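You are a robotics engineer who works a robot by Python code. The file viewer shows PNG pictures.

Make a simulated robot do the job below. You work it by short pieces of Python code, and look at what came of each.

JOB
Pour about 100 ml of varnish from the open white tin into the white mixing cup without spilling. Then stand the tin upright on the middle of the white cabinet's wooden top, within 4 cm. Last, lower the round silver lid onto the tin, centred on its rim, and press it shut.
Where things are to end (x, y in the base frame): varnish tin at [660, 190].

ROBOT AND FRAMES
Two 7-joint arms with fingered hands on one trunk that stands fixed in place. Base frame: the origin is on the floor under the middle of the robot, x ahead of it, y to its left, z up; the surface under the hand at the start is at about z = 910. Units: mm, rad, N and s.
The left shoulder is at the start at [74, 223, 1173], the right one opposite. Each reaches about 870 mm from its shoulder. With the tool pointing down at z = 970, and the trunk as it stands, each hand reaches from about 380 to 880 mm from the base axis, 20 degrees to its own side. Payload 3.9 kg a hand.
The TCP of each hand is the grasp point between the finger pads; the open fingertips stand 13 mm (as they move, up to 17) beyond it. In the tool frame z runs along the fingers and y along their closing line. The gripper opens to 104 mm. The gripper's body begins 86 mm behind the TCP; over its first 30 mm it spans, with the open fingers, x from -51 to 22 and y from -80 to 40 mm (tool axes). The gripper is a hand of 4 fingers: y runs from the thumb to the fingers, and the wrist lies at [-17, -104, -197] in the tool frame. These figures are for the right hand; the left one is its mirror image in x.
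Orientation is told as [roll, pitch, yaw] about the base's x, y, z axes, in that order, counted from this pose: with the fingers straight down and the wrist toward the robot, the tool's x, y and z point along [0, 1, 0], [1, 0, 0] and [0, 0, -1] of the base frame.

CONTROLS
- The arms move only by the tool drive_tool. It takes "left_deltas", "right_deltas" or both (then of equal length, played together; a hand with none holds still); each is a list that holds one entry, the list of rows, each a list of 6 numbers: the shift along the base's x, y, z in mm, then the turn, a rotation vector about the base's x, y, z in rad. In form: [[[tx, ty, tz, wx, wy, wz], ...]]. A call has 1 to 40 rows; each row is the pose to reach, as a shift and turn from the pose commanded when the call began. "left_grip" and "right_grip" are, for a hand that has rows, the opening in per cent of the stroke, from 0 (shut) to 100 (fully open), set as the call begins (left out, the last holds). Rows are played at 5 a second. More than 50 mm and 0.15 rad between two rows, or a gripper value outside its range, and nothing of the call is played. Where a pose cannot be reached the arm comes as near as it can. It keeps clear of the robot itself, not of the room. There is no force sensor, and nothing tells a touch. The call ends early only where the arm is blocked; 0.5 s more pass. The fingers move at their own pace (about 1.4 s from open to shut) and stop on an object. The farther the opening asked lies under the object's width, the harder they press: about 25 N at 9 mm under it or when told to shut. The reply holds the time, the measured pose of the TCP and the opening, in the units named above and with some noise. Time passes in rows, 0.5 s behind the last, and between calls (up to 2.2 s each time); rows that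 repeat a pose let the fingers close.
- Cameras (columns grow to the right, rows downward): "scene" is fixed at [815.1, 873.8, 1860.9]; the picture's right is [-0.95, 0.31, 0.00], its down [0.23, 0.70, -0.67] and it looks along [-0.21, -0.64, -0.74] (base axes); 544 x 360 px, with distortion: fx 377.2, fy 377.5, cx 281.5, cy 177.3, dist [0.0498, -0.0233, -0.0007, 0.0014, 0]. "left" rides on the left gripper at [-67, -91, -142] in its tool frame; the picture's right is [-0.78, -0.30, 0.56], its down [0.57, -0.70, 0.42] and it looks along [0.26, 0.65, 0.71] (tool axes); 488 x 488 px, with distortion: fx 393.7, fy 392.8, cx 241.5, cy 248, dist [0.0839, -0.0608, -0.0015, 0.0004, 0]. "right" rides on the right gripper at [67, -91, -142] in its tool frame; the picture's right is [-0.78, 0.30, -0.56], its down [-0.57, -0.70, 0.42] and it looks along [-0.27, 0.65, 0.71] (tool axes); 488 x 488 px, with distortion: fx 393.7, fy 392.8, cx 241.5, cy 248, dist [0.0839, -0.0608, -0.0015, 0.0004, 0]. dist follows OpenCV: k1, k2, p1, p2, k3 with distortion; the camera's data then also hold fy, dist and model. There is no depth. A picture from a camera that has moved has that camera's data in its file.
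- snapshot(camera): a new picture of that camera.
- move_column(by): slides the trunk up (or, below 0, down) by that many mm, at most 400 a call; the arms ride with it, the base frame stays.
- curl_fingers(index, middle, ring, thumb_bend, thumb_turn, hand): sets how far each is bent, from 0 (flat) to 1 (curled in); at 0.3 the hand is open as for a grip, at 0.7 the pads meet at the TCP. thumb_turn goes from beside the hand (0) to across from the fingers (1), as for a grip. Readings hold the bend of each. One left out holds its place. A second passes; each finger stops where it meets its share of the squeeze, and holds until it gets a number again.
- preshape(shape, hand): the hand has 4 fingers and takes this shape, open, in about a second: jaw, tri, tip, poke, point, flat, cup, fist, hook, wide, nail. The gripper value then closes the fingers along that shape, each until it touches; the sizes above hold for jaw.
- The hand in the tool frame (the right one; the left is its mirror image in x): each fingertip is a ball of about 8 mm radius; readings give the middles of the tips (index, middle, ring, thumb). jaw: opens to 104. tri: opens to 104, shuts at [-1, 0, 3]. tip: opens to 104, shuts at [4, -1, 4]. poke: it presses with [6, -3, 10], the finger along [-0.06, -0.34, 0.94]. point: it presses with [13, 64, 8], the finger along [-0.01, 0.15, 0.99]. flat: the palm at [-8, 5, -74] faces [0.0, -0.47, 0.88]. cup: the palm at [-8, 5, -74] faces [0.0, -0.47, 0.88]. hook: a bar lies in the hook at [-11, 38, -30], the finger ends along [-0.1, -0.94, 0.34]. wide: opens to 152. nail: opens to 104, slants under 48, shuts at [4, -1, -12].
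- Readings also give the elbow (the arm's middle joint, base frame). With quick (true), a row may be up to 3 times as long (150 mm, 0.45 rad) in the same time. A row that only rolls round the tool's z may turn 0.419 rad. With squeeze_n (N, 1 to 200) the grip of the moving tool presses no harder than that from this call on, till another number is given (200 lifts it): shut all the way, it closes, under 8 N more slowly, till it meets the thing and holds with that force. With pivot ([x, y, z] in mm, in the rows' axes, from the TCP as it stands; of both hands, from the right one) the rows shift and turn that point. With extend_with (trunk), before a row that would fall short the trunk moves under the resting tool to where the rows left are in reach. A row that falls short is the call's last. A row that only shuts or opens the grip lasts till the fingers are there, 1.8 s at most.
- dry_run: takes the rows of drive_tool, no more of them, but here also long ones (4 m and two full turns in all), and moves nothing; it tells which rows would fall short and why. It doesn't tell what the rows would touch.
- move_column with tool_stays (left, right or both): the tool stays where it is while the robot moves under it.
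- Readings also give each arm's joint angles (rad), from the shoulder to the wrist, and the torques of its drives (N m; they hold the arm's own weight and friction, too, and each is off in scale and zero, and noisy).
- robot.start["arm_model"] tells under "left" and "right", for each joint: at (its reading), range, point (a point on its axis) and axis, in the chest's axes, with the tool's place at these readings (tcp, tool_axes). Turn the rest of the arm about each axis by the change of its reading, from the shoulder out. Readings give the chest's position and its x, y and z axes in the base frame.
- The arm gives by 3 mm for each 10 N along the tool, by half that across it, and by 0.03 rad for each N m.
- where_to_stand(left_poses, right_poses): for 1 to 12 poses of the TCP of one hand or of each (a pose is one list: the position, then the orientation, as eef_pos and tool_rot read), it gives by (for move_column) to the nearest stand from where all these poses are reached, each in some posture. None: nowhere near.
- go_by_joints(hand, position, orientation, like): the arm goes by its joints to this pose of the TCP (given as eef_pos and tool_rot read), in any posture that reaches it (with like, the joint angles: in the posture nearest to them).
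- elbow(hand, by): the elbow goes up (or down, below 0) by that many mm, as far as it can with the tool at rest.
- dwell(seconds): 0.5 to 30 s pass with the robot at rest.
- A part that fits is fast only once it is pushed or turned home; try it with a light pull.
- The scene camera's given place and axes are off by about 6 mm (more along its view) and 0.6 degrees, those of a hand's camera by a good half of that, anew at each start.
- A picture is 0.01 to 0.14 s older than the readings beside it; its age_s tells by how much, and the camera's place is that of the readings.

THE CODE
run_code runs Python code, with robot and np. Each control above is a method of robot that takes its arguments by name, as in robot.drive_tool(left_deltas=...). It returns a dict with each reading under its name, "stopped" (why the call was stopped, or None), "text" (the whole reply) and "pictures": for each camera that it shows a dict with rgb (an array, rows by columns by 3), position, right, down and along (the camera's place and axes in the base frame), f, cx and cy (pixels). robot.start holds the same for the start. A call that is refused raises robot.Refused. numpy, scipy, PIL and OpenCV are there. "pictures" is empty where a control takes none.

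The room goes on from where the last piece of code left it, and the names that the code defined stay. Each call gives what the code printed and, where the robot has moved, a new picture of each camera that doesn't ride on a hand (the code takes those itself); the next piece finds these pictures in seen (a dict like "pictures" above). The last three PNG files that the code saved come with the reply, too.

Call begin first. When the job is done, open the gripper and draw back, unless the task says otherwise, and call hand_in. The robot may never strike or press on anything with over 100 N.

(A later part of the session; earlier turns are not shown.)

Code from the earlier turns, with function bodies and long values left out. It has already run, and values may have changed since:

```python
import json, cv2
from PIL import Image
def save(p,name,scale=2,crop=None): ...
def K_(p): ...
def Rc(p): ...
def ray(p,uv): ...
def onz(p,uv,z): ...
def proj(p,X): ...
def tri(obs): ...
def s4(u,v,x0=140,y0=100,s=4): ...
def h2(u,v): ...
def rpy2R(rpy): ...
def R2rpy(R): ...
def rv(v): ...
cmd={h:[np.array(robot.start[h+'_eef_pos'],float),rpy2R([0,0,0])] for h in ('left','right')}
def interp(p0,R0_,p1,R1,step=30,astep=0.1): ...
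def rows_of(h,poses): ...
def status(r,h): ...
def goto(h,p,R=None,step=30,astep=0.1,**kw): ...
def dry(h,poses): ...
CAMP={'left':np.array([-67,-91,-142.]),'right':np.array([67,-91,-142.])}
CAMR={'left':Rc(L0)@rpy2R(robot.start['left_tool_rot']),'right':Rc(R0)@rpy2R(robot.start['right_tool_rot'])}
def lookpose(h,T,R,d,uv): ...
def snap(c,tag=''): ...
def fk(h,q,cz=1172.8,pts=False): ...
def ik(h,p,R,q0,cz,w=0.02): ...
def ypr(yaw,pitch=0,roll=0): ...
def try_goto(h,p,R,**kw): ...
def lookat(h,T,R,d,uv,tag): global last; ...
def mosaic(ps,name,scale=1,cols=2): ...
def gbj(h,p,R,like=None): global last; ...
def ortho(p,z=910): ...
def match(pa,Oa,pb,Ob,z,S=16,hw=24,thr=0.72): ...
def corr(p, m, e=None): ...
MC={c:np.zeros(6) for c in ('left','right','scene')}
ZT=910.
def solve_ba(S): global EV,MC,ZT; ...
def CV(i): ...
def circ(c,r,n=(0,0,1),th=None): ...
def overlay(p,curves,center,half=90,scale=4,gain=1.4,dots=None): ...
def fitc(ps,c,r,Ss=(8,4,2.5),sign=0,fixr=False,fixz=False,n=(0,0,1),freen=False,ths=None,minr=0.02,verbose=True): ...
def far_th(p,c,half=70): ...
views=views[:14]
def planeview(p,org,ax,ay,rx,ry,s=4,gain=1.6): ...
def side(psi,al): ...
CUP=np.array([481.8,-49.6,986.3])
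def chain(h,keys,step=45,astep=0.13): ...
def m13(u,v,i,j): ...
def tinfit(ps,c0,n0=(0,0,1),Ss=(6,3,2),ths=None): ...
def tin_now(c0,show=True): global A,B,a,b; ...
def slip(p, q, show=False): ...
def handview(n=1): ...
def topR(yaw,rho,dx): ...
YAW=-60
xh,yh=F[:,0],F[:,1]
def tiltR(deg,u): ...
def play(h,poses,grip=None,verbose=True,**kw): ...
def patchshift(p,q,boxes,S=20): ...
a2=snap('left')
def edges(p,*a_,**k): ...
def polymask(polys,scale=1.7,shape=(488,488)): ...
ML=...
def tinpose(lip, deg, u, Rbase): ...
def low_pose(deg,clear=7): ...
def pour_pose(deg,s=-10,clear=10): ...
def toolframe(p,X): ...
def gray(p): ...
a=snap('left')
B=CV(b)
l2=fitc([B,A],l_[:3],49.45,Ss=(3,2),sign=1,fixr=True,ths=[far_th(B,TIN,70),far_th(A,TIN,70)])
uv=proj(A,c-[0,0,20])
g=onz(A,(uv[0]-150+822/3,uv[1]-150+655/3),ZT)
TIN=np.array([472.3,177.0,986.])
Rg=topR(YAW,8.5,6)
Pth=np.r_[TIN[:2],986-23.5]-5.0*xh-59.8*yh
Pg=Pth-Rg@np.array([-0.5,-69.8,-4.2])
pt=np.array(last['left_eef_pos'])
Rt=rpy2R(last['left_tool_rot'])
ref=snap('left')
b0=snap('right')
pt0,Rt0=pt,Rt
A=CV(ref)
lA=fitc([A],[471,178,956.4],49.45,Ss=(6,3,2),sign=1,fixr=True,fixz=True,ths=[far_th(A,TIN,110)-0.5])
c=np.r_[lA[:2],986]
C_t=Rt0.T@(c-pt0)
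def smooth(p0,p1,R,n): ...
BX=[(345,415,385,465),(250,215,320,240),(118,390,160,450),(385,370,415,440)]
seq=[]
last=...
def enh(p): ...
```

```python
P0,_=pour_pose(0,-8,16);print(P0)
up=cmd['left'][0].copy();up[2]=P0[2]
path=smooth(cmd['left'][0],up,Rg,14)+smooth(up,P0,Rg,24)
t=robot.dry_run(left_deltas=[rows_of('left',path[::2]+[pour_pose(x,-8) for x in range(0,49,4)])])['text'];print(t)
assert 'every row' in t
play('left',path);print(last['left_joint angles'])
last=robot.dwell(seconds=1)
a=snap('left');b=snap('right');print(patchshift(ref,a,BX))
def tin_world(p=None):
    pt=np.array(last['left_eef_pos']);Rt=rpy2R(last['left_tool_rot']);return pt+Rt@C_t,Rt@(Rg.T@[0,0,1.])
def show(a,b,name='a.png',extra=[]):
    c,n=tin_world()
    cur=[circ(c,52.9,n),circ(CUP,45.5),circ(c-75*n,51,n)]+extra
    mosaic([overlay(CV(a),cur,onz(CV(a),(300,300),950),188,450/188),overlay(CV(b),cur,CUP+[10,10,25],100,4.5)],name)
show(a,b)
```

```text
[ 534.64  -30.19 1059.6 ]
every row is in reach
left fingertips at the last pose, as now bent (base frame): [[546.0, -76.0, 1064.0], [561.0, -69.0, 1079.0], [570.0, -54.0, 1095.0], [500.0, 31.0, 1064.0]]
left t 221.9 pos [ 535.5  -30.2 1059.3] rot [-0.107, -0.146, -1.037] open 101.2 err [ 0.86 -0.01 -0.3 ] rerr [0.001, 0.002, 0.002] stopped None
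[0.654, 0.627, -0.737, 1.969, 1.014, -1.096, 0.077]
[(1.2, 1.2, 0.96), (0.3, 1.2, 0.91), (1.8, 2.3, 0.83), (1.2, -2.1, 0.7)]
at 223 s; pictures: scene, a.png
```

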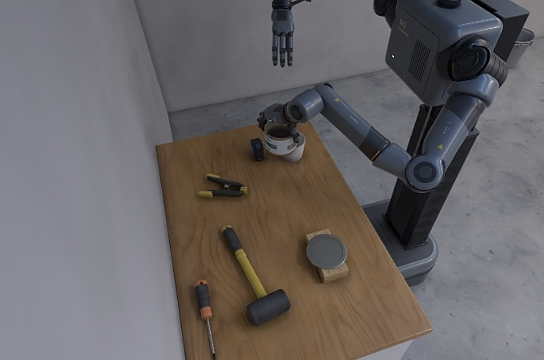

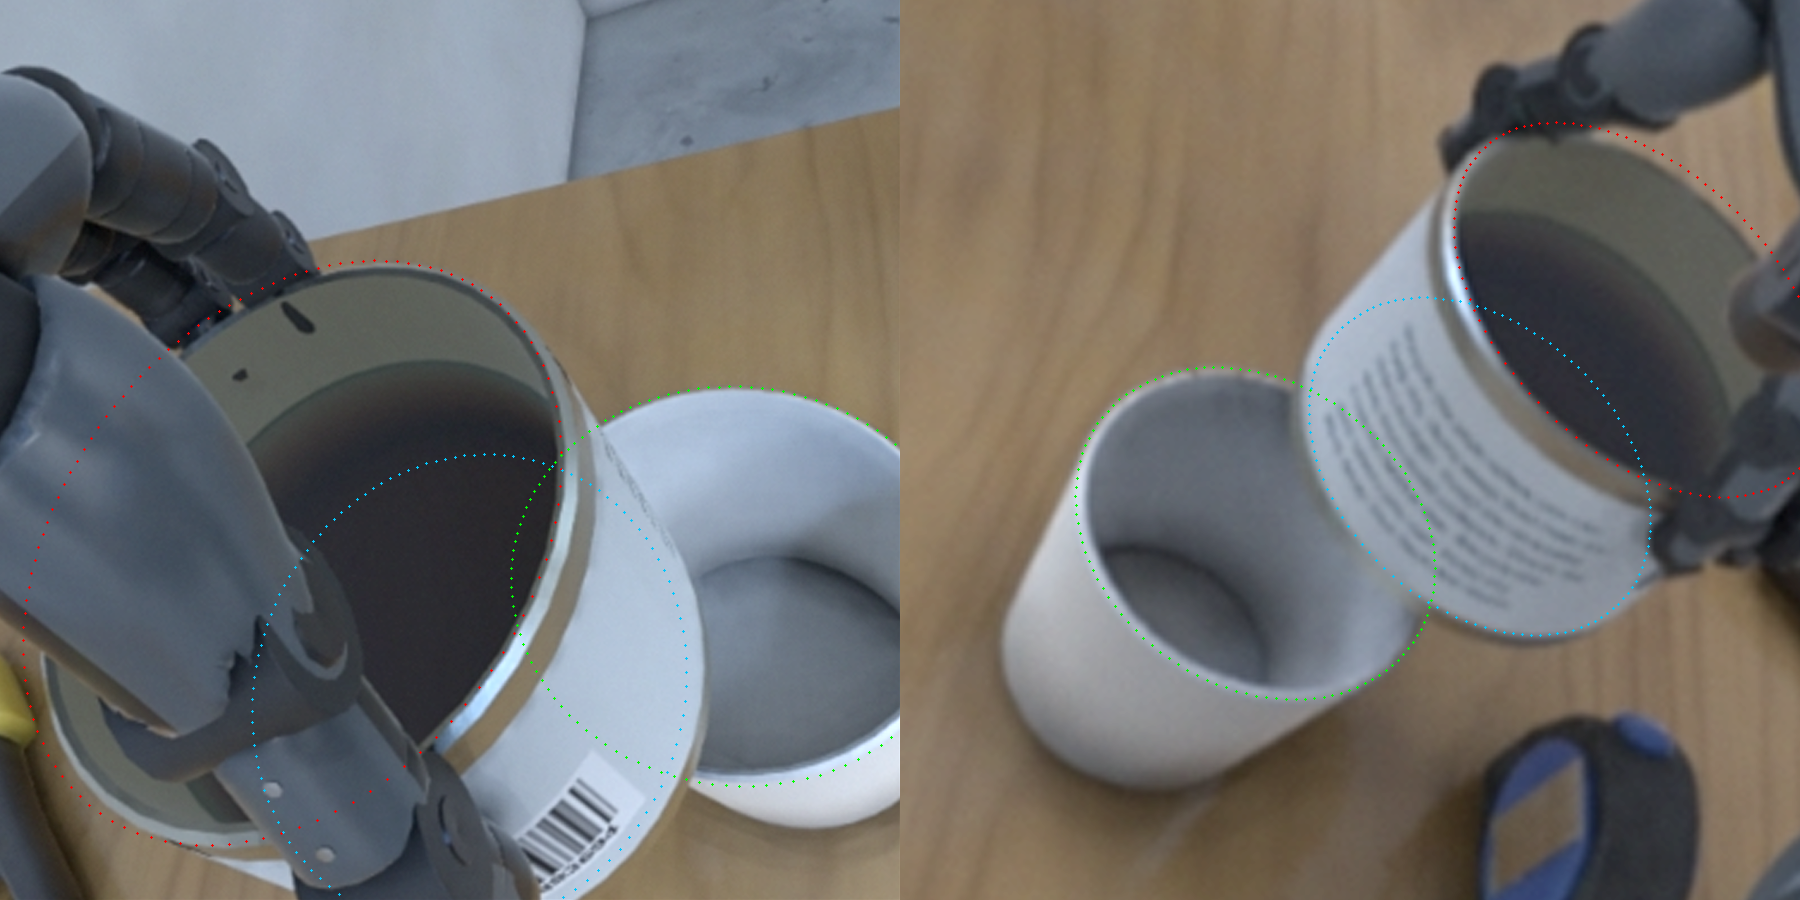

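```python
def cam_tcp(p):
    Rt=Rc(p).T@CAMR[p['cam']];return p['position']-Rt@CAMP[p['cam']],Rt
for p in (ref,a): print(cam_tcp(p)[0],p['tcp'],R2rpy(cam_tcp(p)[1]).round(4).tolist(),R2rpy(p['R']).round(4).tolist())
A=CV(a);A['mask']=ML;B=CV(b)
c,n=tin_world();print(c,n)
l_=fitc([B,A],c-[0,0,29.6],49.45,Ss=(7,4,2),sign=1,fixr=True,ths=[far_th(B,c,60),far_th(A,c,110)-0.5])
cA=fitc([A],CUP,45.5,Ss=(4,2),sign='wood',fixr=True,fixz=True,ths=[far_th(A,CUP,60)-0.3])
cB=fitc([B],CUP,45.5,Ss=(4,2),sign='wood',fixr=True,fixz=True,ths=[far_th(B,CUP,50)+0.7])
print(C_t,cmd['left'][1].T@(l_[:3]+[0,0,29.6]-cmd['left'][0]))
```

```text
[473.78 165.54 969.98] [472.6 166.  968.3] [-0.1017, -0.149, -1.0365] [-0.103, -0.149, -1.038]
[ 534.81  -30.94 1060.09] [ 535.5  -29.9 1059.2] [-0.1059, -0.1465, -1.0376] [-0.107, -0.146, -1.037]
[ 533.77  -19.84 1076.91] [ 0. -0.  1.]
circle [ 531.94  -20.45 1045.27   49.45] tilt deg [0. 0.] n 82 mad 0.04
circle [481.33 -49.36 986.3   45.5 ] tilt deg [0. 0.] n 49 mad 0.04
circle [481.03 -50.22 986.3   45.5 ] tilt deg [0. 0.] n 49 mad 0.17
[  1.59  -6.86 -19.19] [  0.85  -7.39 -16.72]
at 223 s; pictures: none, as the robot has not moved
```

```python
C_t=np.array([0.85,-7.39,-16.72]);CUP=np.array([481.5,-49.7,986.3])
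def rcup(z): return 33.3+(42.7-33.3)*(z-914)/(986.3-914)
def vcup(z,zb=914.):
    r0,r1=rcup(zb),rcup(z);return np.pi*(z-zb)*(r0*r0+r0*r1+r1*r1)/3/1000
def lvl(p,th):
    P=CV(p) if 'cam' in p else p
    g=np.log(cv2.cvtColor(p['rgb'],cv2.COLOR_RGB2GRAY).astype('f4')+8);gb=np.log(p['rgb'][...,2].astype('f4')+8)
    zs=np.arange(910,965,0.25);M=[]
    for z in zs:
        uv=proj(P,circ([CUP[0],CUP[1],z],rcup(z),th=th)).astype('f4')
        M.append(cv2.remap(gb,uv[:,:1].copy(),uv[:,1:].copy(),cv2.INTER_CUBIC)[:,0])
    M=np.array(M);G=M[8:]-M[:-8];zz=zs[4:-4];k=G.argmax(0);z=np.median(zz[k])
    return round(float(z),1),round(float(vcup(z)),1),round(float(np.median(G.max(0))),2),round(float(np.percentile(zz[k],75)-np.percentile(zz[k],25)),1)
thA=far_th(A,CUP,25);thB=far_th(B,CUP,30)
print(lvl(a,thA),lvl(b,thB))
cur=0
def tilt_to(dg,rate,s=-8,clear=10):
    global cur
    n=max(1,int(np.ceil(abs(dg-cur)/rate*5)));xs=np.linspace(cur,dg,n+1)[1:]
    r=play('left',[pour_pose(x,s,clear+6*max(0,1-x/20)) for x in xs]);cur=dg;return r
tilt_to(25,8)
a=snap('left');print(patchshift(ref,a,BX));last=robot.dwell(seconds=1)
a=snap('left');b=snap('right');print(patchshift(ref,a,BX),last['left_fingertips'])
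def tin_world():
    pt,Rt=cam_tcp(a);return pt+Rt@C_t,Rt@(Rg.T@[0,0,1.])
show(a,b)
```

```text
(915.5, 5.3, 0.13, 1.0) (915.8, 6.1, 0.21, 47.6)
left t 226.6 pos [ 537.9  -28.6 1070.6] rot [0.331, -0.138, -1.099] open 101.2 err [ 0.96  0.38 -0.32] rerr [-0.002, 0.003, 0.004] stopped None
[(3.0, 0.8, 0.97), (0.7, 1.0, 0.93), (1.1, 1.0, 0.8), (2.0, -0.9, 0.86)]
[(3.9, 0.1, 0.97), (1.2, 0.7, 0.91), (2.3, 1.6, 0.8), (3.1, -1.0, 0.87)] [[-11.5, 46.0, 4.3], [11.0, 46.8, 3.5], [32.8, 38.2, 0.9], [-1.5, -69.5, -4.2]]
at 228 s; pictures: scene, a.png
```

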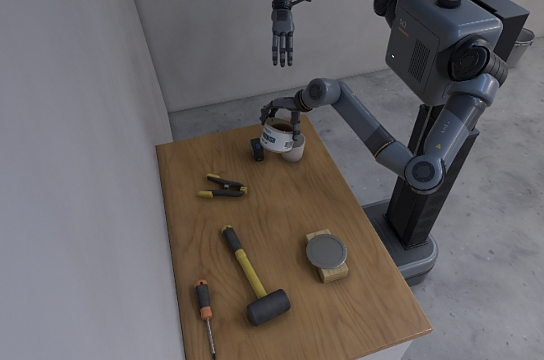

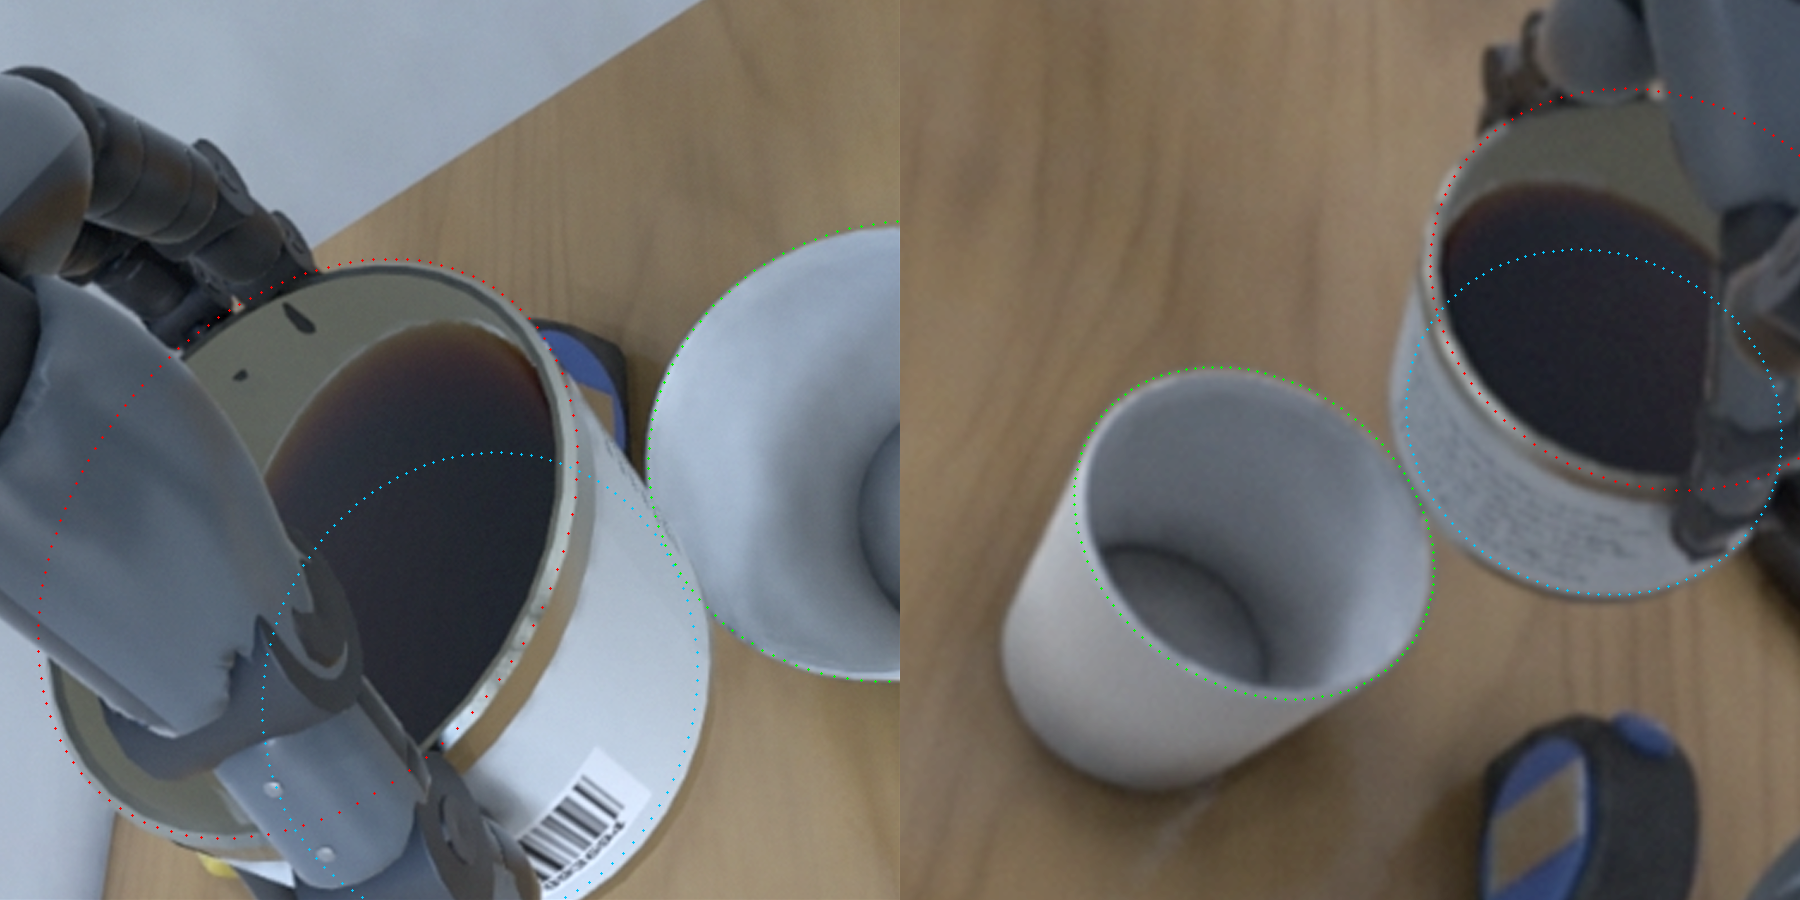

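```python
def snap2(c):
    p=snap(c);views.pop();return p
def crops(a,b):
    ia=np.clip(255*(a['rgb'][180:488,230:488]/255.*1.3)**.8,0,255).astype('u1')
    uv=proj(CV(b),CUP+[5,5,15]).astype(int);ib=np.clip(255*(b['rgb'][uv[1]-85:uv[1]+85,uv[0]-80:uv[0]+90]/255.*1.4)**.8,0,255).astype('u1')
    return np.hstack([cv2.resize(ia,(387,462),interpolation=cv2.INTER_CUBIC),cv2.resize(ib,(462,462),interpolation=cv2.INTER_CUBIC)])
def darkfrac(b):
    P=CV(b);pts=np.vstack([circ([CUP[0],CUP[1],916],r,th=far_th(P,CUP,60)) for r in (10,20,28)]);uv=np.round(proj(P,pts)).astype(int)
    px=b['rgb'][uv[:,1],uv[:,0]].astype(float);return px.mean(0).round(0)
log=[];print(darkfrac(b))
for dg in (30,32,33.5,35):
    tilt_to(dg,4)
    a=snap2('left');b=snap2('right');log.append(crops(a,b));d=darkfrac(b)
    print(dg,patchshift(ref,a,BX[:3]),lvl(b,thB),d)
    if d[0]>d[2]*1.05: break
mosaic(log,'a.png',1,2)
```

```text
[41. 43. 47.]
left t 232.1 pos [ 535.9  -28.9 1071.9] rot [0.42, -0.137, -1.111] open 101.0 err [-0.37  0.46 -0.37] rerr [-0.005, 0.0, 0.004] stopped None
30 [(6.0, -0.0, 0.95), (1.0, 0.9, 0.92), (4.0, 3.2, 0.74)] (916.5, 8.8, 0.18, 1.1) [46. 49. 53.]
left t 233.5 pos [ 535.9  -28.6 1071.9] rot [0.454, -0.133, -1.115] open 101.0 err [-0.01  0.97 -0.74] rerr [-0.005, 0.002, 0.004] stopped None
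32 [(5.9, 0.1, 0.95), (1.0, 0.9, 0.88), (4.0, 3.2, 0.74)] (916.5, 8.8, 0.17, 1.0) [45. 47. 51.]
left t 234.5 pos [ 535.7  -29.1 1071.5] rot [0.479, -0.127, -1.118] open 101.0 err [ 0.09  0.65 -1.36] rerr [-0.001, 0.005, 0.004] stopped None
33.5 [(5.9, 0.1, 0.94), (1.0, 1.0, 0.86), (4.0, 3.2, 0.73)] (916.6, 9.2, 0.17, 1.5) [43. 45. 49.]
left t 235.8 pos [ 535.3  -29.8 1072.1] rot [0.509, -0.124, -1.129] open 100.9 err [ 0.02  0.14 -0.93] rerr [0.001, 0.002, -0.003] stopped None
35 [(6.9, -0.1, 0.93), (1.2, 0.9, 0.86), (5.0, 4.1, 0.74)] (916.8, 9.7, 0.18, 1.2) [46. 48. 52.]
at 236 s; pictures: scene, a.png
```

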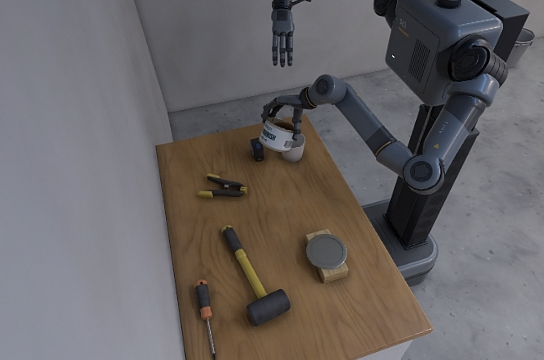

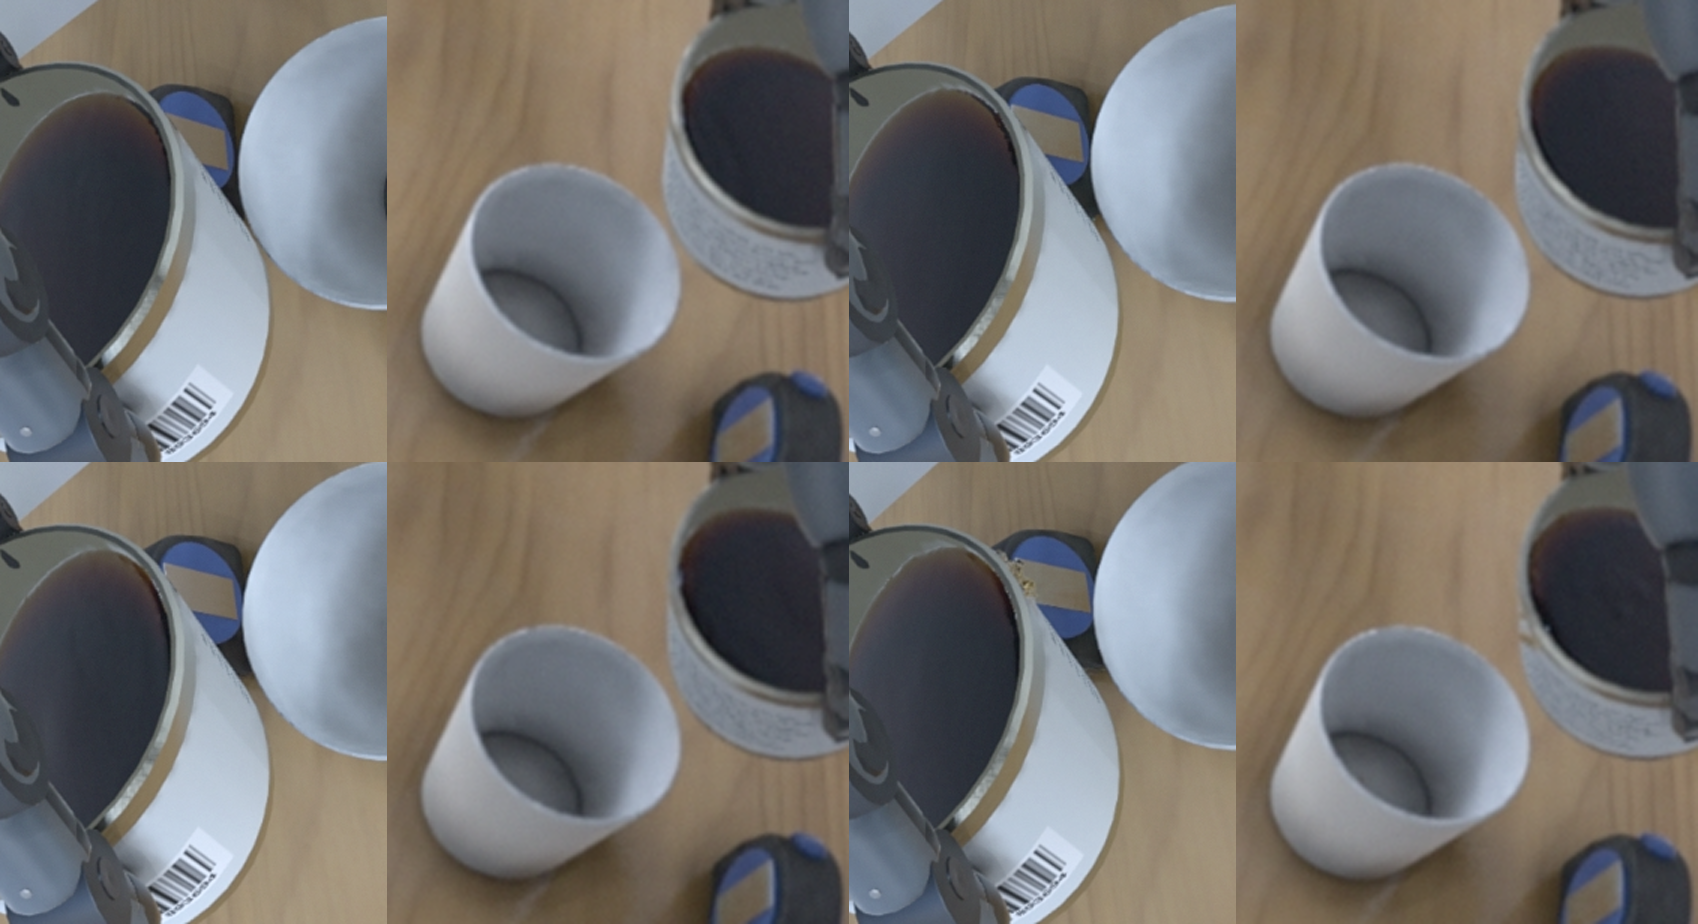

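```python
a=snap2('left');b=snap2('right');print(patchshift(ref,a,BX[:3]),lvl(b,thB),darkfrac(b))
def big(a,b,name='a.png'):
    ia=np.clip(255*(a['rgb'][190:440,290:488]/255.*1.3)**.8,0,255).astype('u1')
    uv=proj(CV(b),CUP+[5,5,15]).astype(int);ib=np.clip(255*(b['rgb'][uv[1]-75:uv[1]+75,uv[0]-70:uv[0]+80]/255.*1.4)**.8,0,255).astype('u1')
    Image.fromarray(np.hstack([cv2.resize(ia,(792,1000),interpolation=cv2.INTER_CUBIC),cv2.resize(ib,(1000,1000),interpolation=cv2.INTER_CUBIC)])).save(name)
big(a,b)
```

```text
[(7.7, -0.6, 0.87), (1.4, 0.7, 0.86), (6.2, 4.7, 0.74)] (916.2, 7.9, 0.18, 1.2) [47. 49. 53.]
at 238 s; pictures: a.png
```

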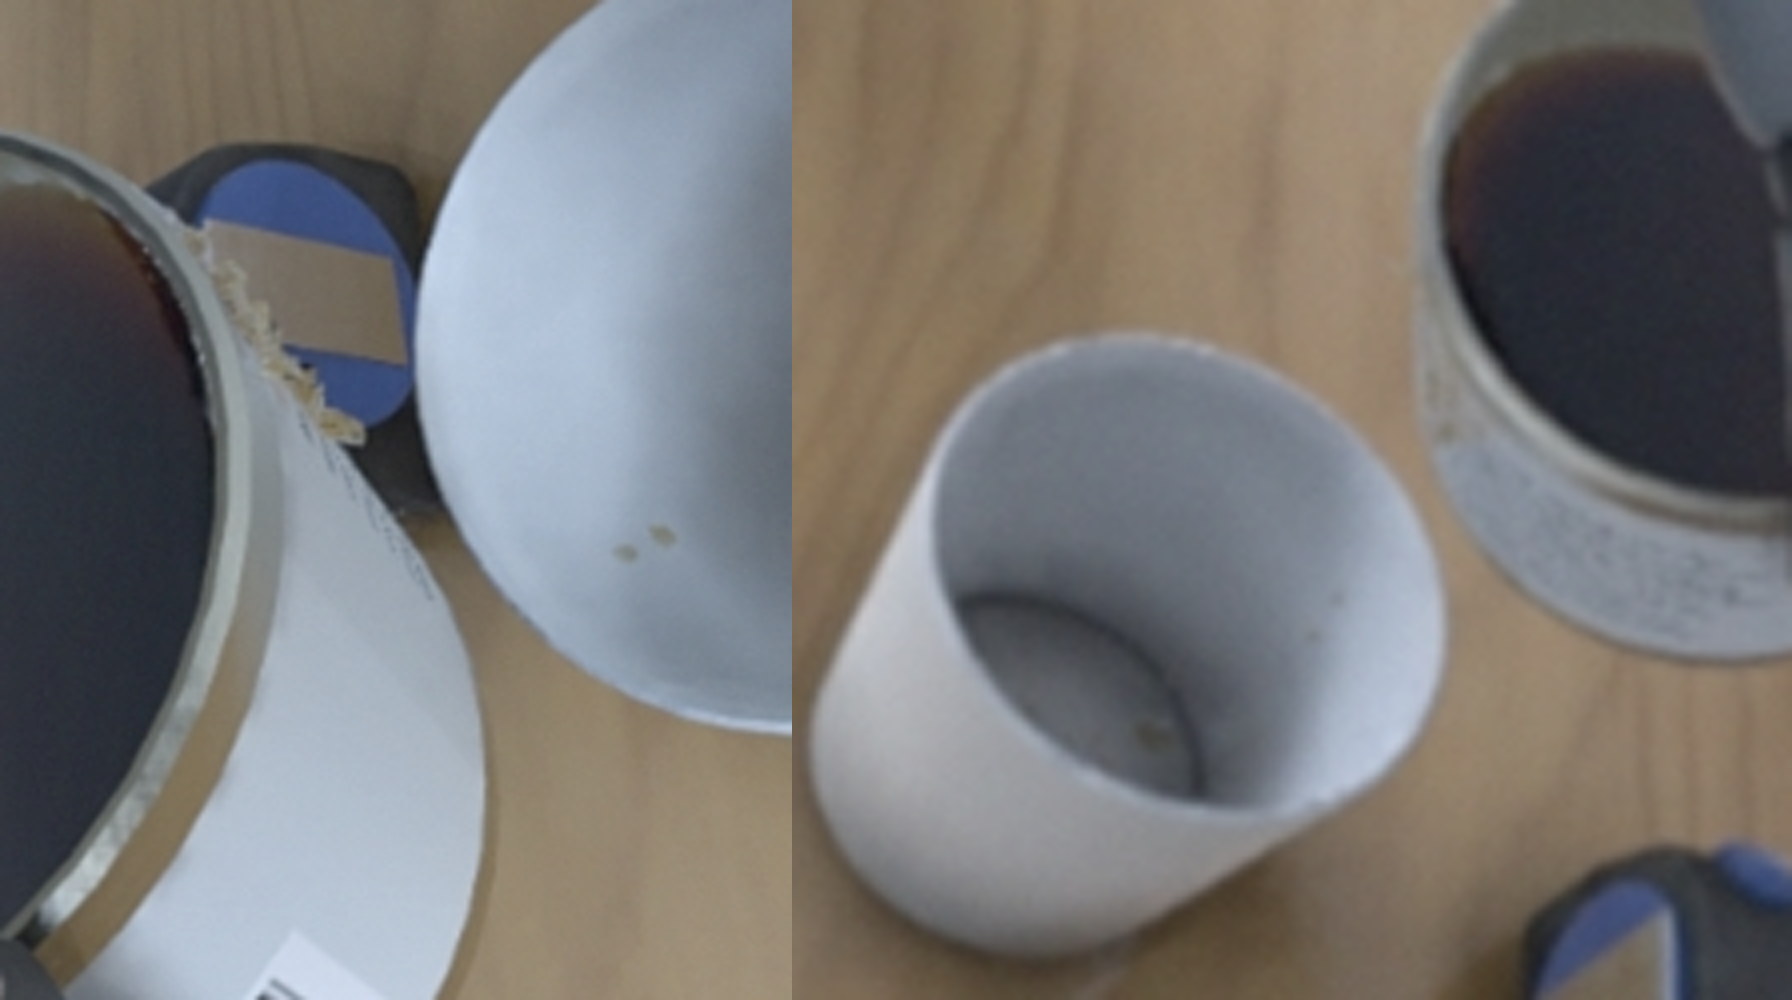

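```python
play('left',[pour_pose(35+3.5*k/5,-8+13*k/5) for k in range(1,6)]);cur=38.5
a=snap2('left');b=snap2('right');print(patchshift(ref,a,BX[:3]),lvl(b,thB),darkfrac(b));big(a,b)
```

```text
left t 242.0 pos [ 523.1  -36.2 1072.8] rot [0.571, -0.12, -1.135] open 100.6 err [-0.03  0.75 -0.42] rerr [0.0, 0.001, -0.001] stopped None
[(10.6, -1.0, 0.82), (1.2, 0.9, 0.89), (8.8, 7.2, 0.74)] (916.0, 7.0, 0.32, 1.1) [41. 40. 36.]
at 242 s; pictures: scene, a.png
```

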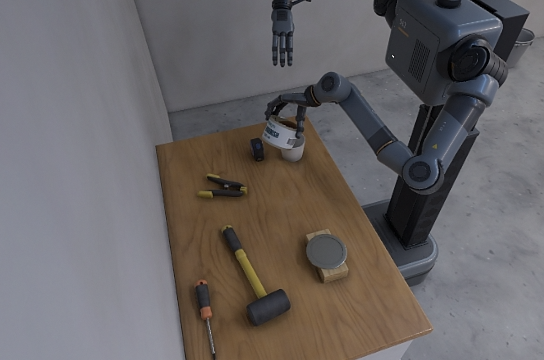

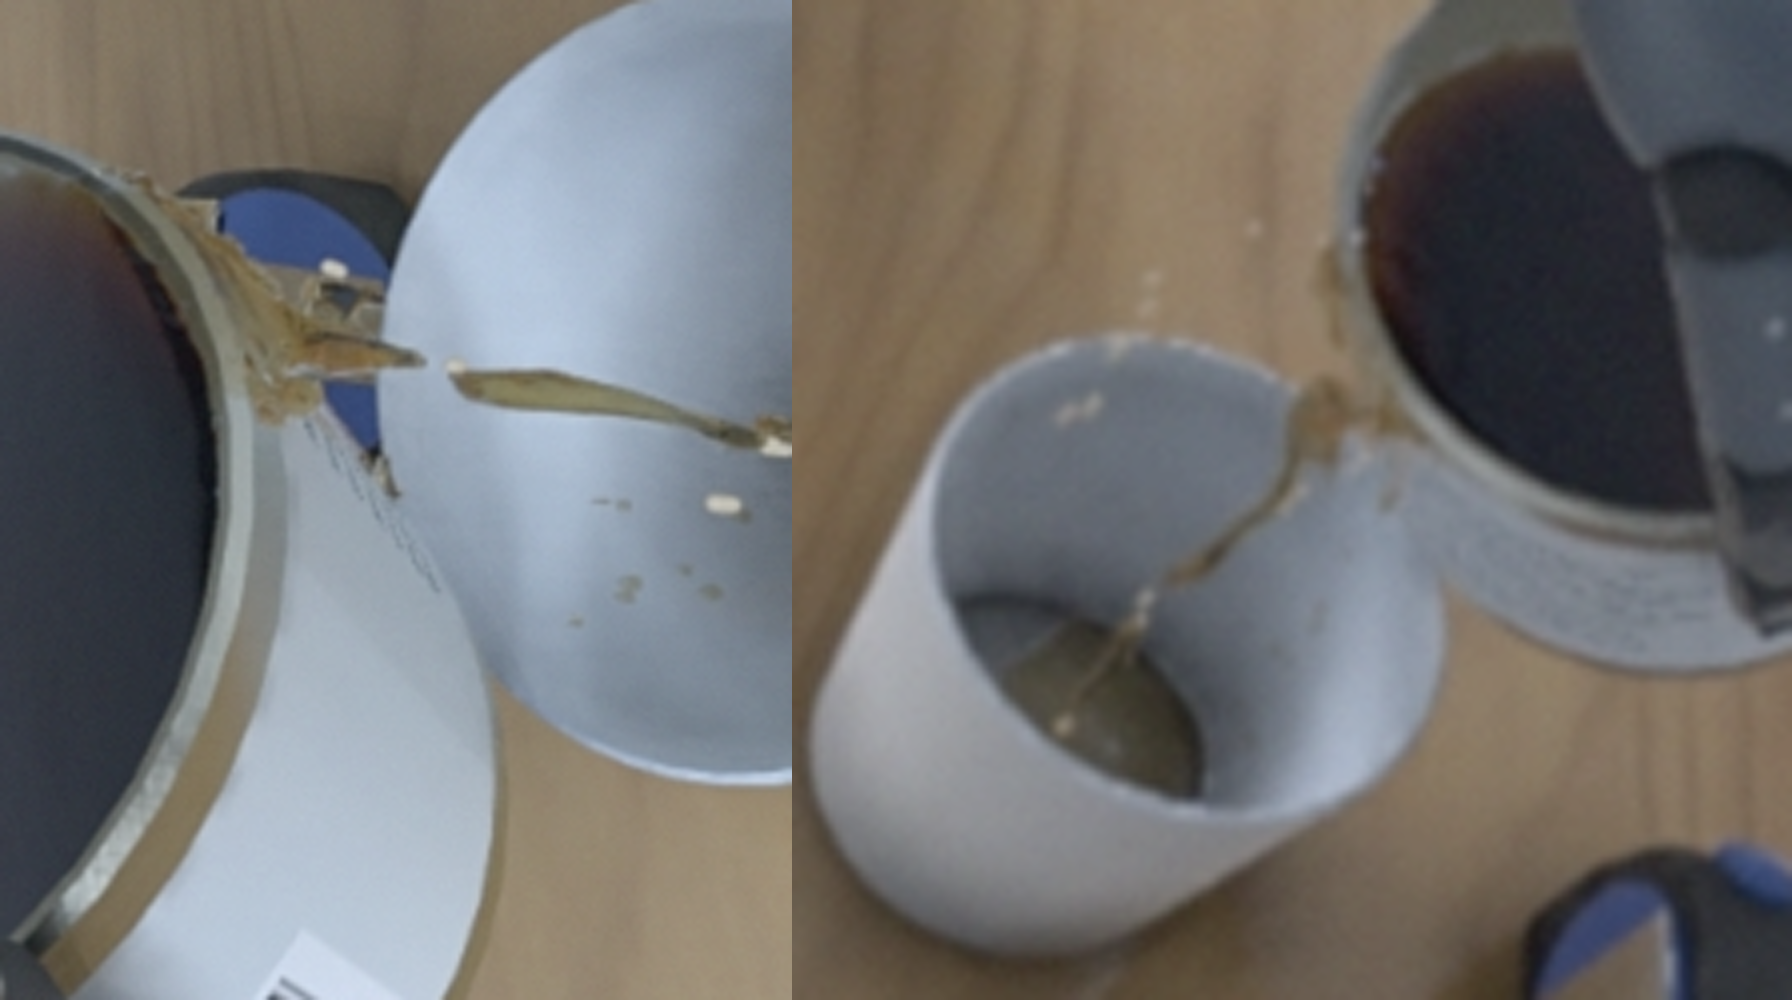

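```python
log=[];S_=4
for dg in (40.5,42.5,44,45.5,47,48,49,50,51,52):
    tilt_to(dg,5,S_,7)
    a=snap2('left');b=snap2('right');log.append(crops(a,b));L=lvl(b,thB);s=patchshift(ref,a,BX[:3],26)
    print(dg,s,L,last['left_fingertips'][2])
    if L[1]>68 or s[0][0]>21: break
tilt_to(cur-7,10,S_,8)
a=snap2('left');b=snap2('right');log.append(crops(a,b));print(lvl(b,thB),patchshift(ref,a,BX[:3],26))
mosaic(log,'a.png',1,2)
```

```text
left t 245.3 pos [ 523.6  -36.9 1069.1] rot [0.608, -0.116, -1.14] open 100.6 err [ 0.18 -0.12 -1.1 ] rerr [0.002, -0.0, -0.002] stopped None
40.5 [(10.6, -1.0, 0.81), (1.5, 0.9, 0.88), (8.8, 7.2, 0.74)] (917.6, 12.8, 0.47, 2.0) [32.8, 37.6, 1.5]
left t 246.5 pos [ 522.4  -37.9 1070. ] rot [0.642, -0.116, -1.142] open 100.6 err [-0.4  -0.76 -0.09] rerr [-0.001, -0.001, 0.0] stopped None
42.5 [(10.7, -1.0, 0.82), (1.5, 1.0, 0.84), (8.9, 7.2, 0.74)] (920.0, 21.4, 0.45, 3.6) [32.8, 37.6, 1.5]
left t 247.5 pos [ 521.8  -37.5 1070.6] rot [0.666, -0.112, -1.146] open 100.6 err [-0.5  -0.07  0.66] rerr [-0.001, 0.002, -0.001] stopped None
44 [(10.7, -1.1, 0.82), (1.3, 0.8, 0.86), (8.9, 7.2, 0.74)] (925.4, 41.4, 0.41, 1.0) [32.8, 37.6, 1.5]
left t 248.7 pos [ 521.3  -37.6 1071. ] rot [0.697, -0.108, -1.147] open 100.6 err [-0.47  0.14  1.26] rerr [0.002, -0.002, 0.001] stopped None
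45.5 [(10.7, -1.0, 0.82), (1.4, 0.8, 0.87), (8.8, 7.3, 0.73)] (928.5, 53.4, 0.4, 2.0) [32.8, 37.6, 1.5]
left t 249.9 pos [ 521.3  -37.2 1068.3] rot [0.718, -0.108, -1.152] open 100.6 err [ 0.09  0.86 -1.19] rerr [-0.002, 0.002, -0.002] stopped None
47 [(10.7, -1.0, 0.82), (1.5, 0.8, 0.88), (8.8, 7.4, 0.73)] (932.2, 68.2, 0.41, 7.5) [32.8, 37.6, 1.5]
left t 251.5 pos [ 523.5  -37.3 1071.5] rot [0.596, -0.117, -1.137] open 100.6 err [-0.07 -0.6   0.29] rerr [0.0, 0.003, -0.0] stopped None
(933.8, 74.2, 0.42, 1.5) [(10.5, -1.2, 0.81), (1.4, 0.9, 0.89), (8.8, 7.3, 0.73)]
at 252 s; pictures: scene, a.png
```

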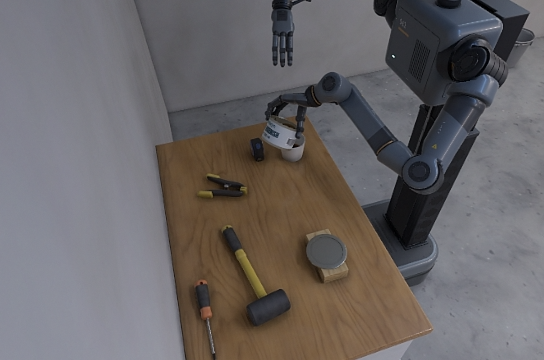

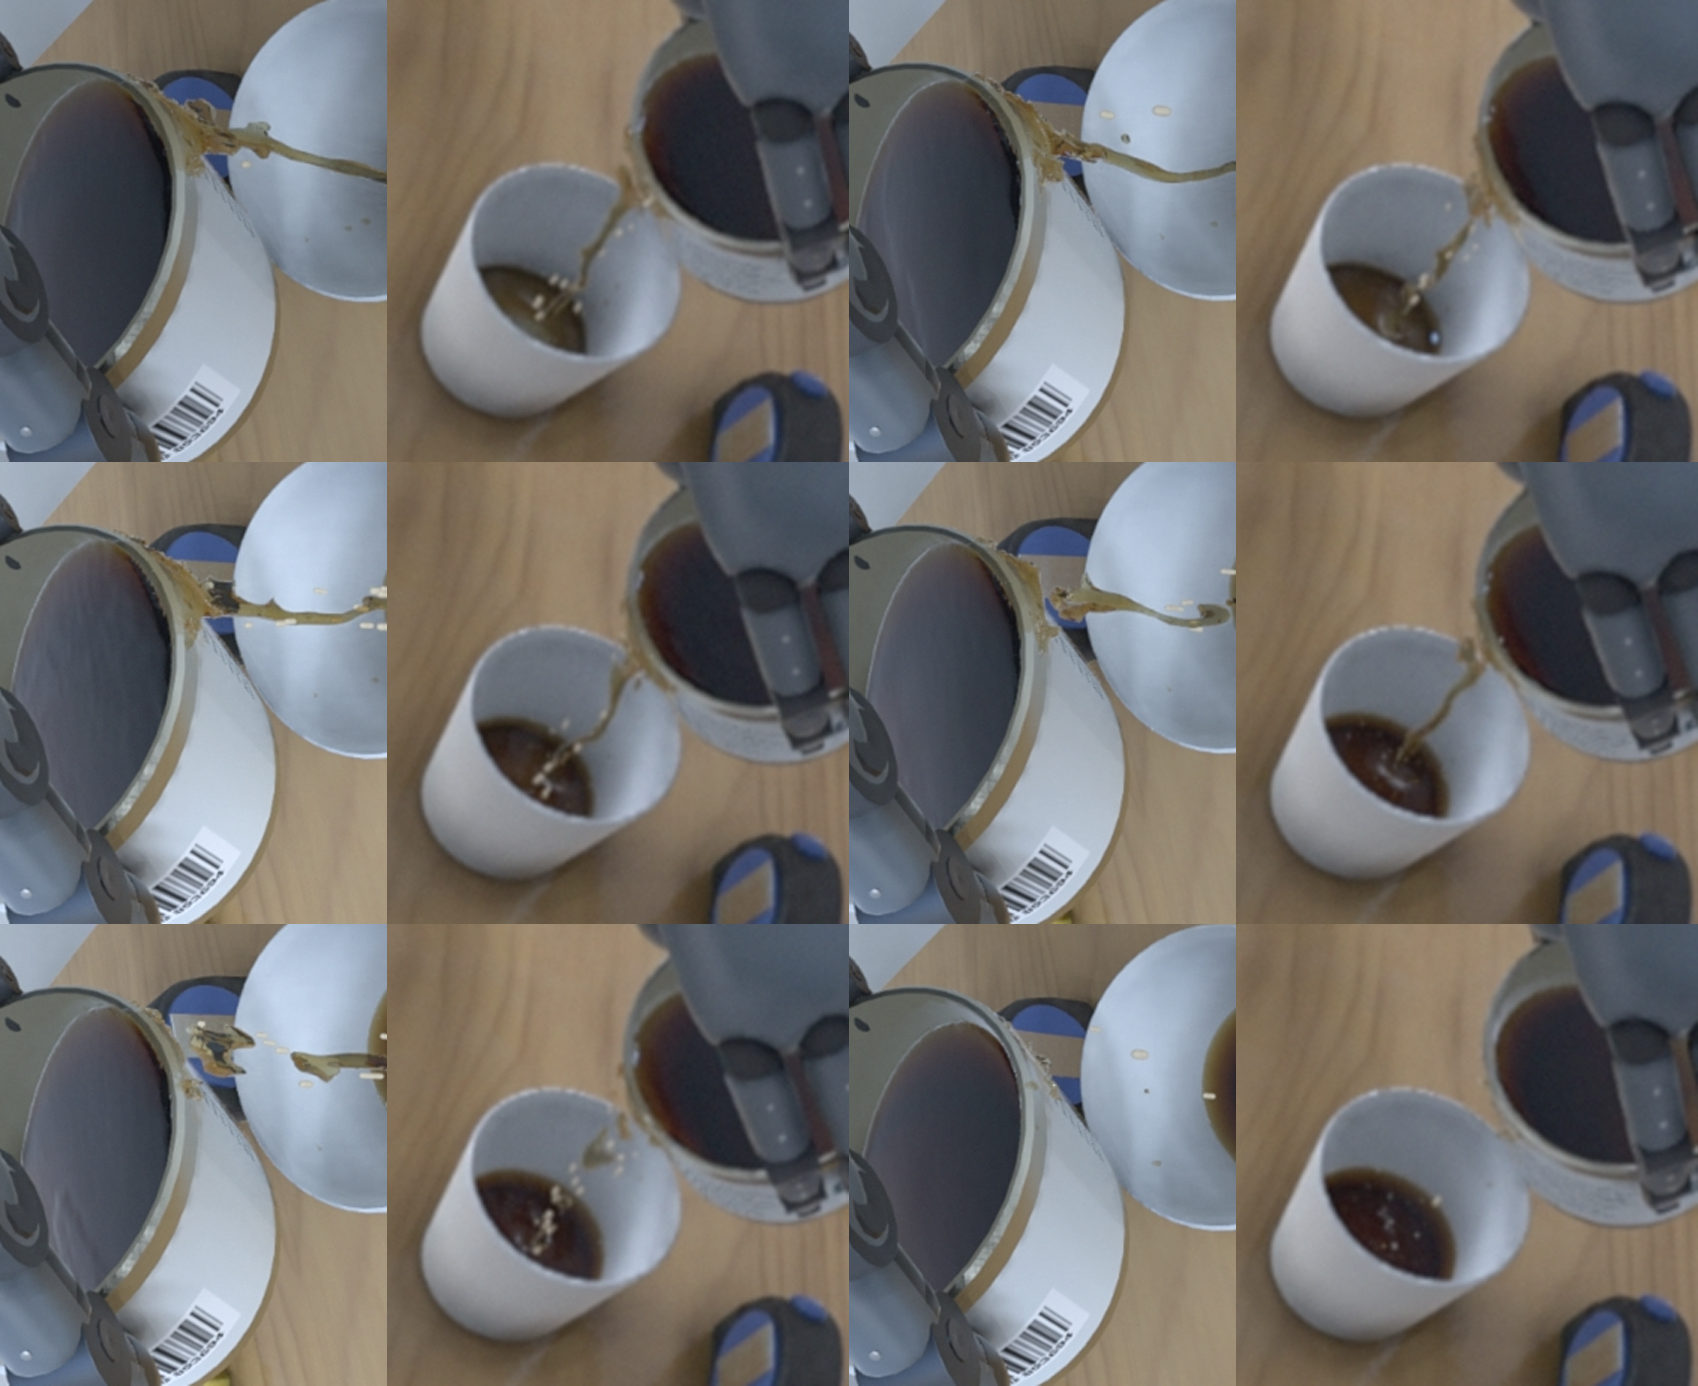

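```python
a=snap2('left');b=snap2('right');A=CV(a);B=CV(b)
cB=fitc([B],CUP,45.5,Ss=(3,2),sign='wood',fixr=True,fixz=True,ths=[far_th(B,CUP,50)+0.7])
cA=fitc([A],CUP,45.5,Ss=(4,2),sign='wood',fixr=True,fixz=True,ths=[far_th(A,CUP,60)+0.6])
print(lvl(b,thB),lvl(a,far_th(A,CUP,20)),patchshift(ref,a,BX[:3],26))
def profile(p,th,zs=np.arange(922,950,1.)):
    P=CV(p);f=p['rgb'].astype('f4')
    for z in zs:
        uv=proj(P,circ([CUP[0],CUP[1],z],rcup(z),th=th)).astype('f4')
        print(z,np.median(cv2.remap(f,uv[:,:1].copy(),uv[:,1:].copy(),cv2.INTER_LINEAR)[:,0],axis=0).round(0),end='; ')
    print()
profile(b,thB);profile(a,far_th(A,CUP,15))
z=lvl(b,thB)[0]
mosaic([overlay(B,[circ([CUP[0],CUP[1],z],rcup(z)),circ(CUP,45.5)],CUP-[0,0,20],55,8),overlay(A,[circ([CUP[0],CUP[1],z],rcup(z)),circ(CUP,45.5)],onz(A,(420,290),950),110,4)],'a.png')
```

```text
circle [482.38 -49.74 986.3   45.5 ] tilt deg [0. 0.] n 60 mad 0.25
circle [482.2  -50.47 986.3   45.5 ] tilt deg [0. 0.] n 42 mad 0.24
(937.8, 90.6, 0.26, 0.8) (922.0, 28.7, 4.16, 1.2) [(10.6, -0.9, 0.81), (1.4, 0.9, 0.9), (8.9, 7.2, 0.74)]
922.0 [20. 20. 22.]; 923.0 [21. 21. 23.]; 924.0 [23. 22. 24.]; 925.0 [24. 23. 25.]; 926.0 [25. 24. 26.]; 927.0 [26. 26. 27.]; 928.0 [28. 27. 28.]; 929.0 [29. 29. 30.]; 930.0 [30. 30. 31.]; 931.0 [31. 32. 33.]; 932.0 [32. 34. 35.]; 933.0 [33. 35. 37.]; 934.0 [34. 36. 38.]; 935.0 [34. 37. 39.]; 936.0 [35. 39. 41.]; 937.0 [38. 42. 46.]; 938.0 [44. 48. 53.]; 939.0 [50. 55. 60.]; 940.0 [54. 59. 65.]; 941.0 [57. 62. 68.]; 942.0 [58. 63. 69.]; 943.0 [59. 63. 69.]; 944.0 [59. 63. 69.]; 945.0 [59. 63. 70.]; 946.0 [59. 64. 70.]; 947.0 [60. 64. 71.]; 948.0 [60. 65. 72.]; 949.0 [61. 66. 73.]; 
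922.0 [26. 27. 30.]; 923.0 [32. 32. 34.]; 924.0 [36. 35. 36.]; 925.0 [39. 38. 38.]; 926.0 [41. 40. 41.]; 927.0 [43. 43. 43.]; 928.0 [45. 44. 45.]; 929.0 [48. 48. 48.]; 930.0 [50. 50. 51.]; 931.0 [52. 53. 54.]; 932.0 [55. 57. 58.]; 933.0 [56. 60. 61.]; 934.0 [58. 62. 65.]; 935.0 [59. 66. 68.]; 936.0 [59. 68. 71.]; 937.0 [55. 67. 72.]; 938.0 [57. 69. 76.]; 939.0 [ 82.  94. 104.]; 940.0 [100. 112. 125.]; 941.0 [102. 113. 127.]; 942.0 [103. 116. 130.]; 943.0 [105. 117. 132.]; 944.0 [107. 119. 134.]; 945.0 [108. 120. 136.]; 946.0 [110. 123. 139.]; 947.0 [112. 126. 142.]; 948.0 [114. 128. 144.]; 949.0 [116. 130. 147.];
at 254 s; pictures: a.png
```

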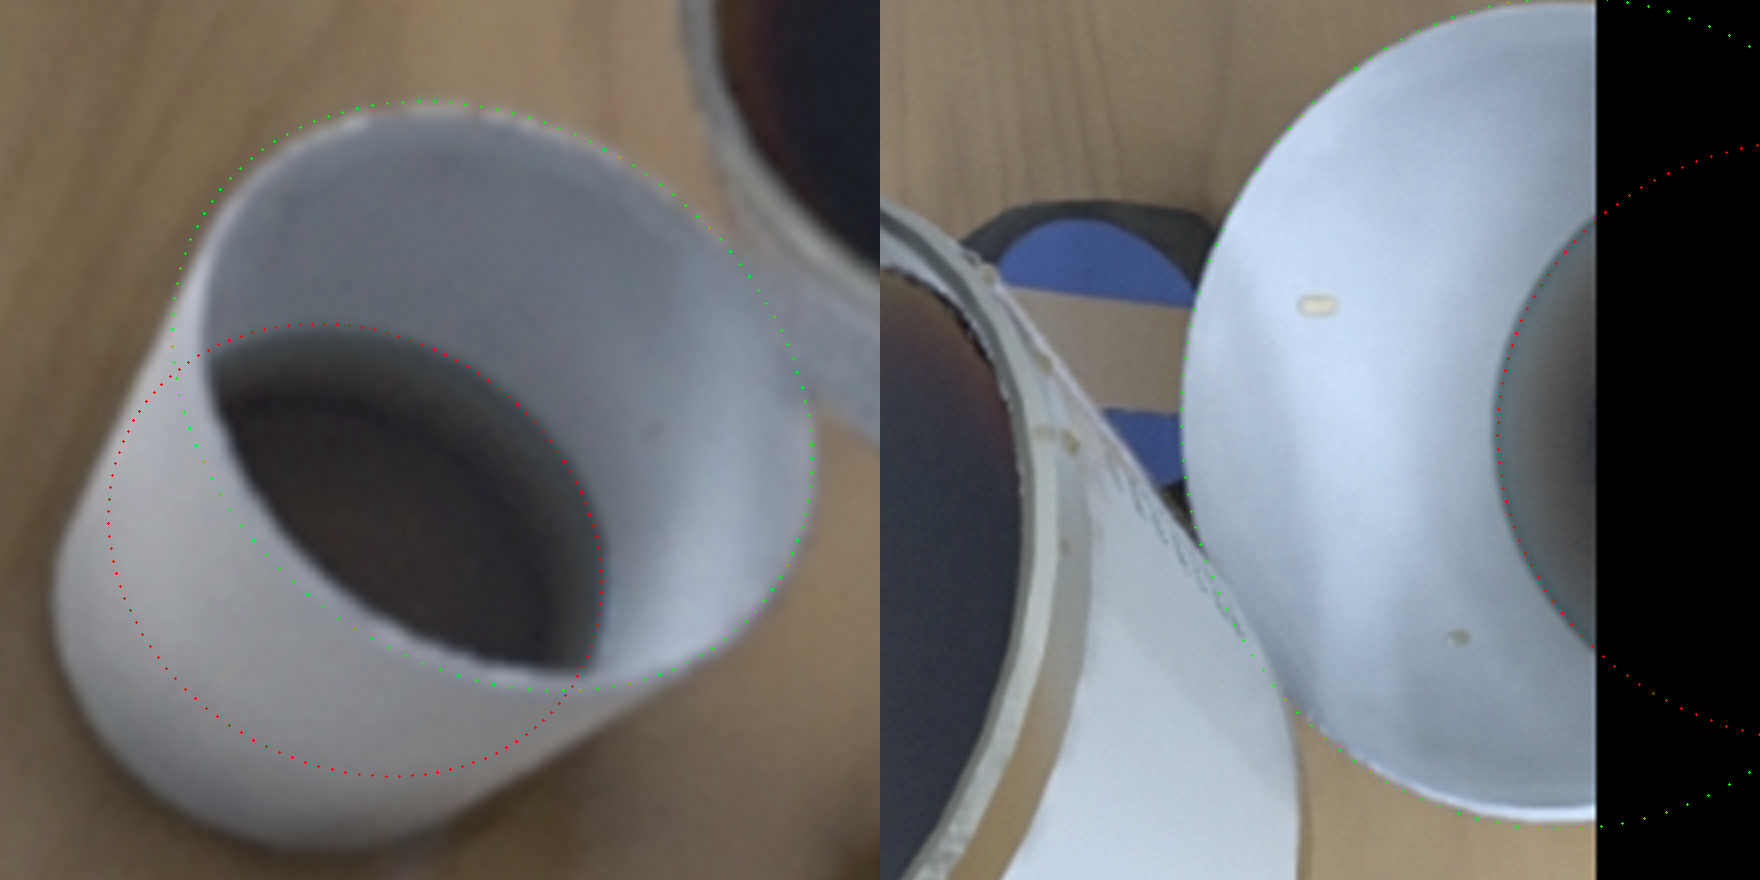

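```python
CUP=np.array([482.2,-49.9,986.3]);print('before',lvl(b,thB))
def topup(dg,hold):
    global a,b,last,cur
    n=int(np.ceil((dg-cur)/1.2));xs=np.linspace(cur,dg,n+1)[1:]
    play('left',[pour_pose(x,8,7) for x in xs]+[pour_pose(dg,8,7)]*int(hold*5),verbose=False);cur=dg
    a=snap2('left');b=snap2('right');lg=[crops(a,b)]
    tilt_to(40,10,8,8)
    last=robot.dwell(seconds=2.5)
    a=snap2('left');b=snap2('right');lg.append(crops(a,b));print(lvl(b,thB),patchshift(ref,a,BX[:3],26))
    mosaic(lg,'a.png',1,2)
topup(47,1.0)
```

```text
before (937.8, 90.6, 0.26, 0.5)
left t 260.4 pos [ 521.9  -38.5 1072.4] rot [0.6, -0.112, -1.138] open 100.6 err [1.09 0.4  1.19] rerr [0.007, 0.001, -0.001] stopped None
(938.5, 93.8, 0.43, 0.8) [(11.0, -1.1, 0.82), (1.3, 1.0, 0.9), (9.1, 6.9, 0.73)]
at 263 s; pictures: scene, a.png
```

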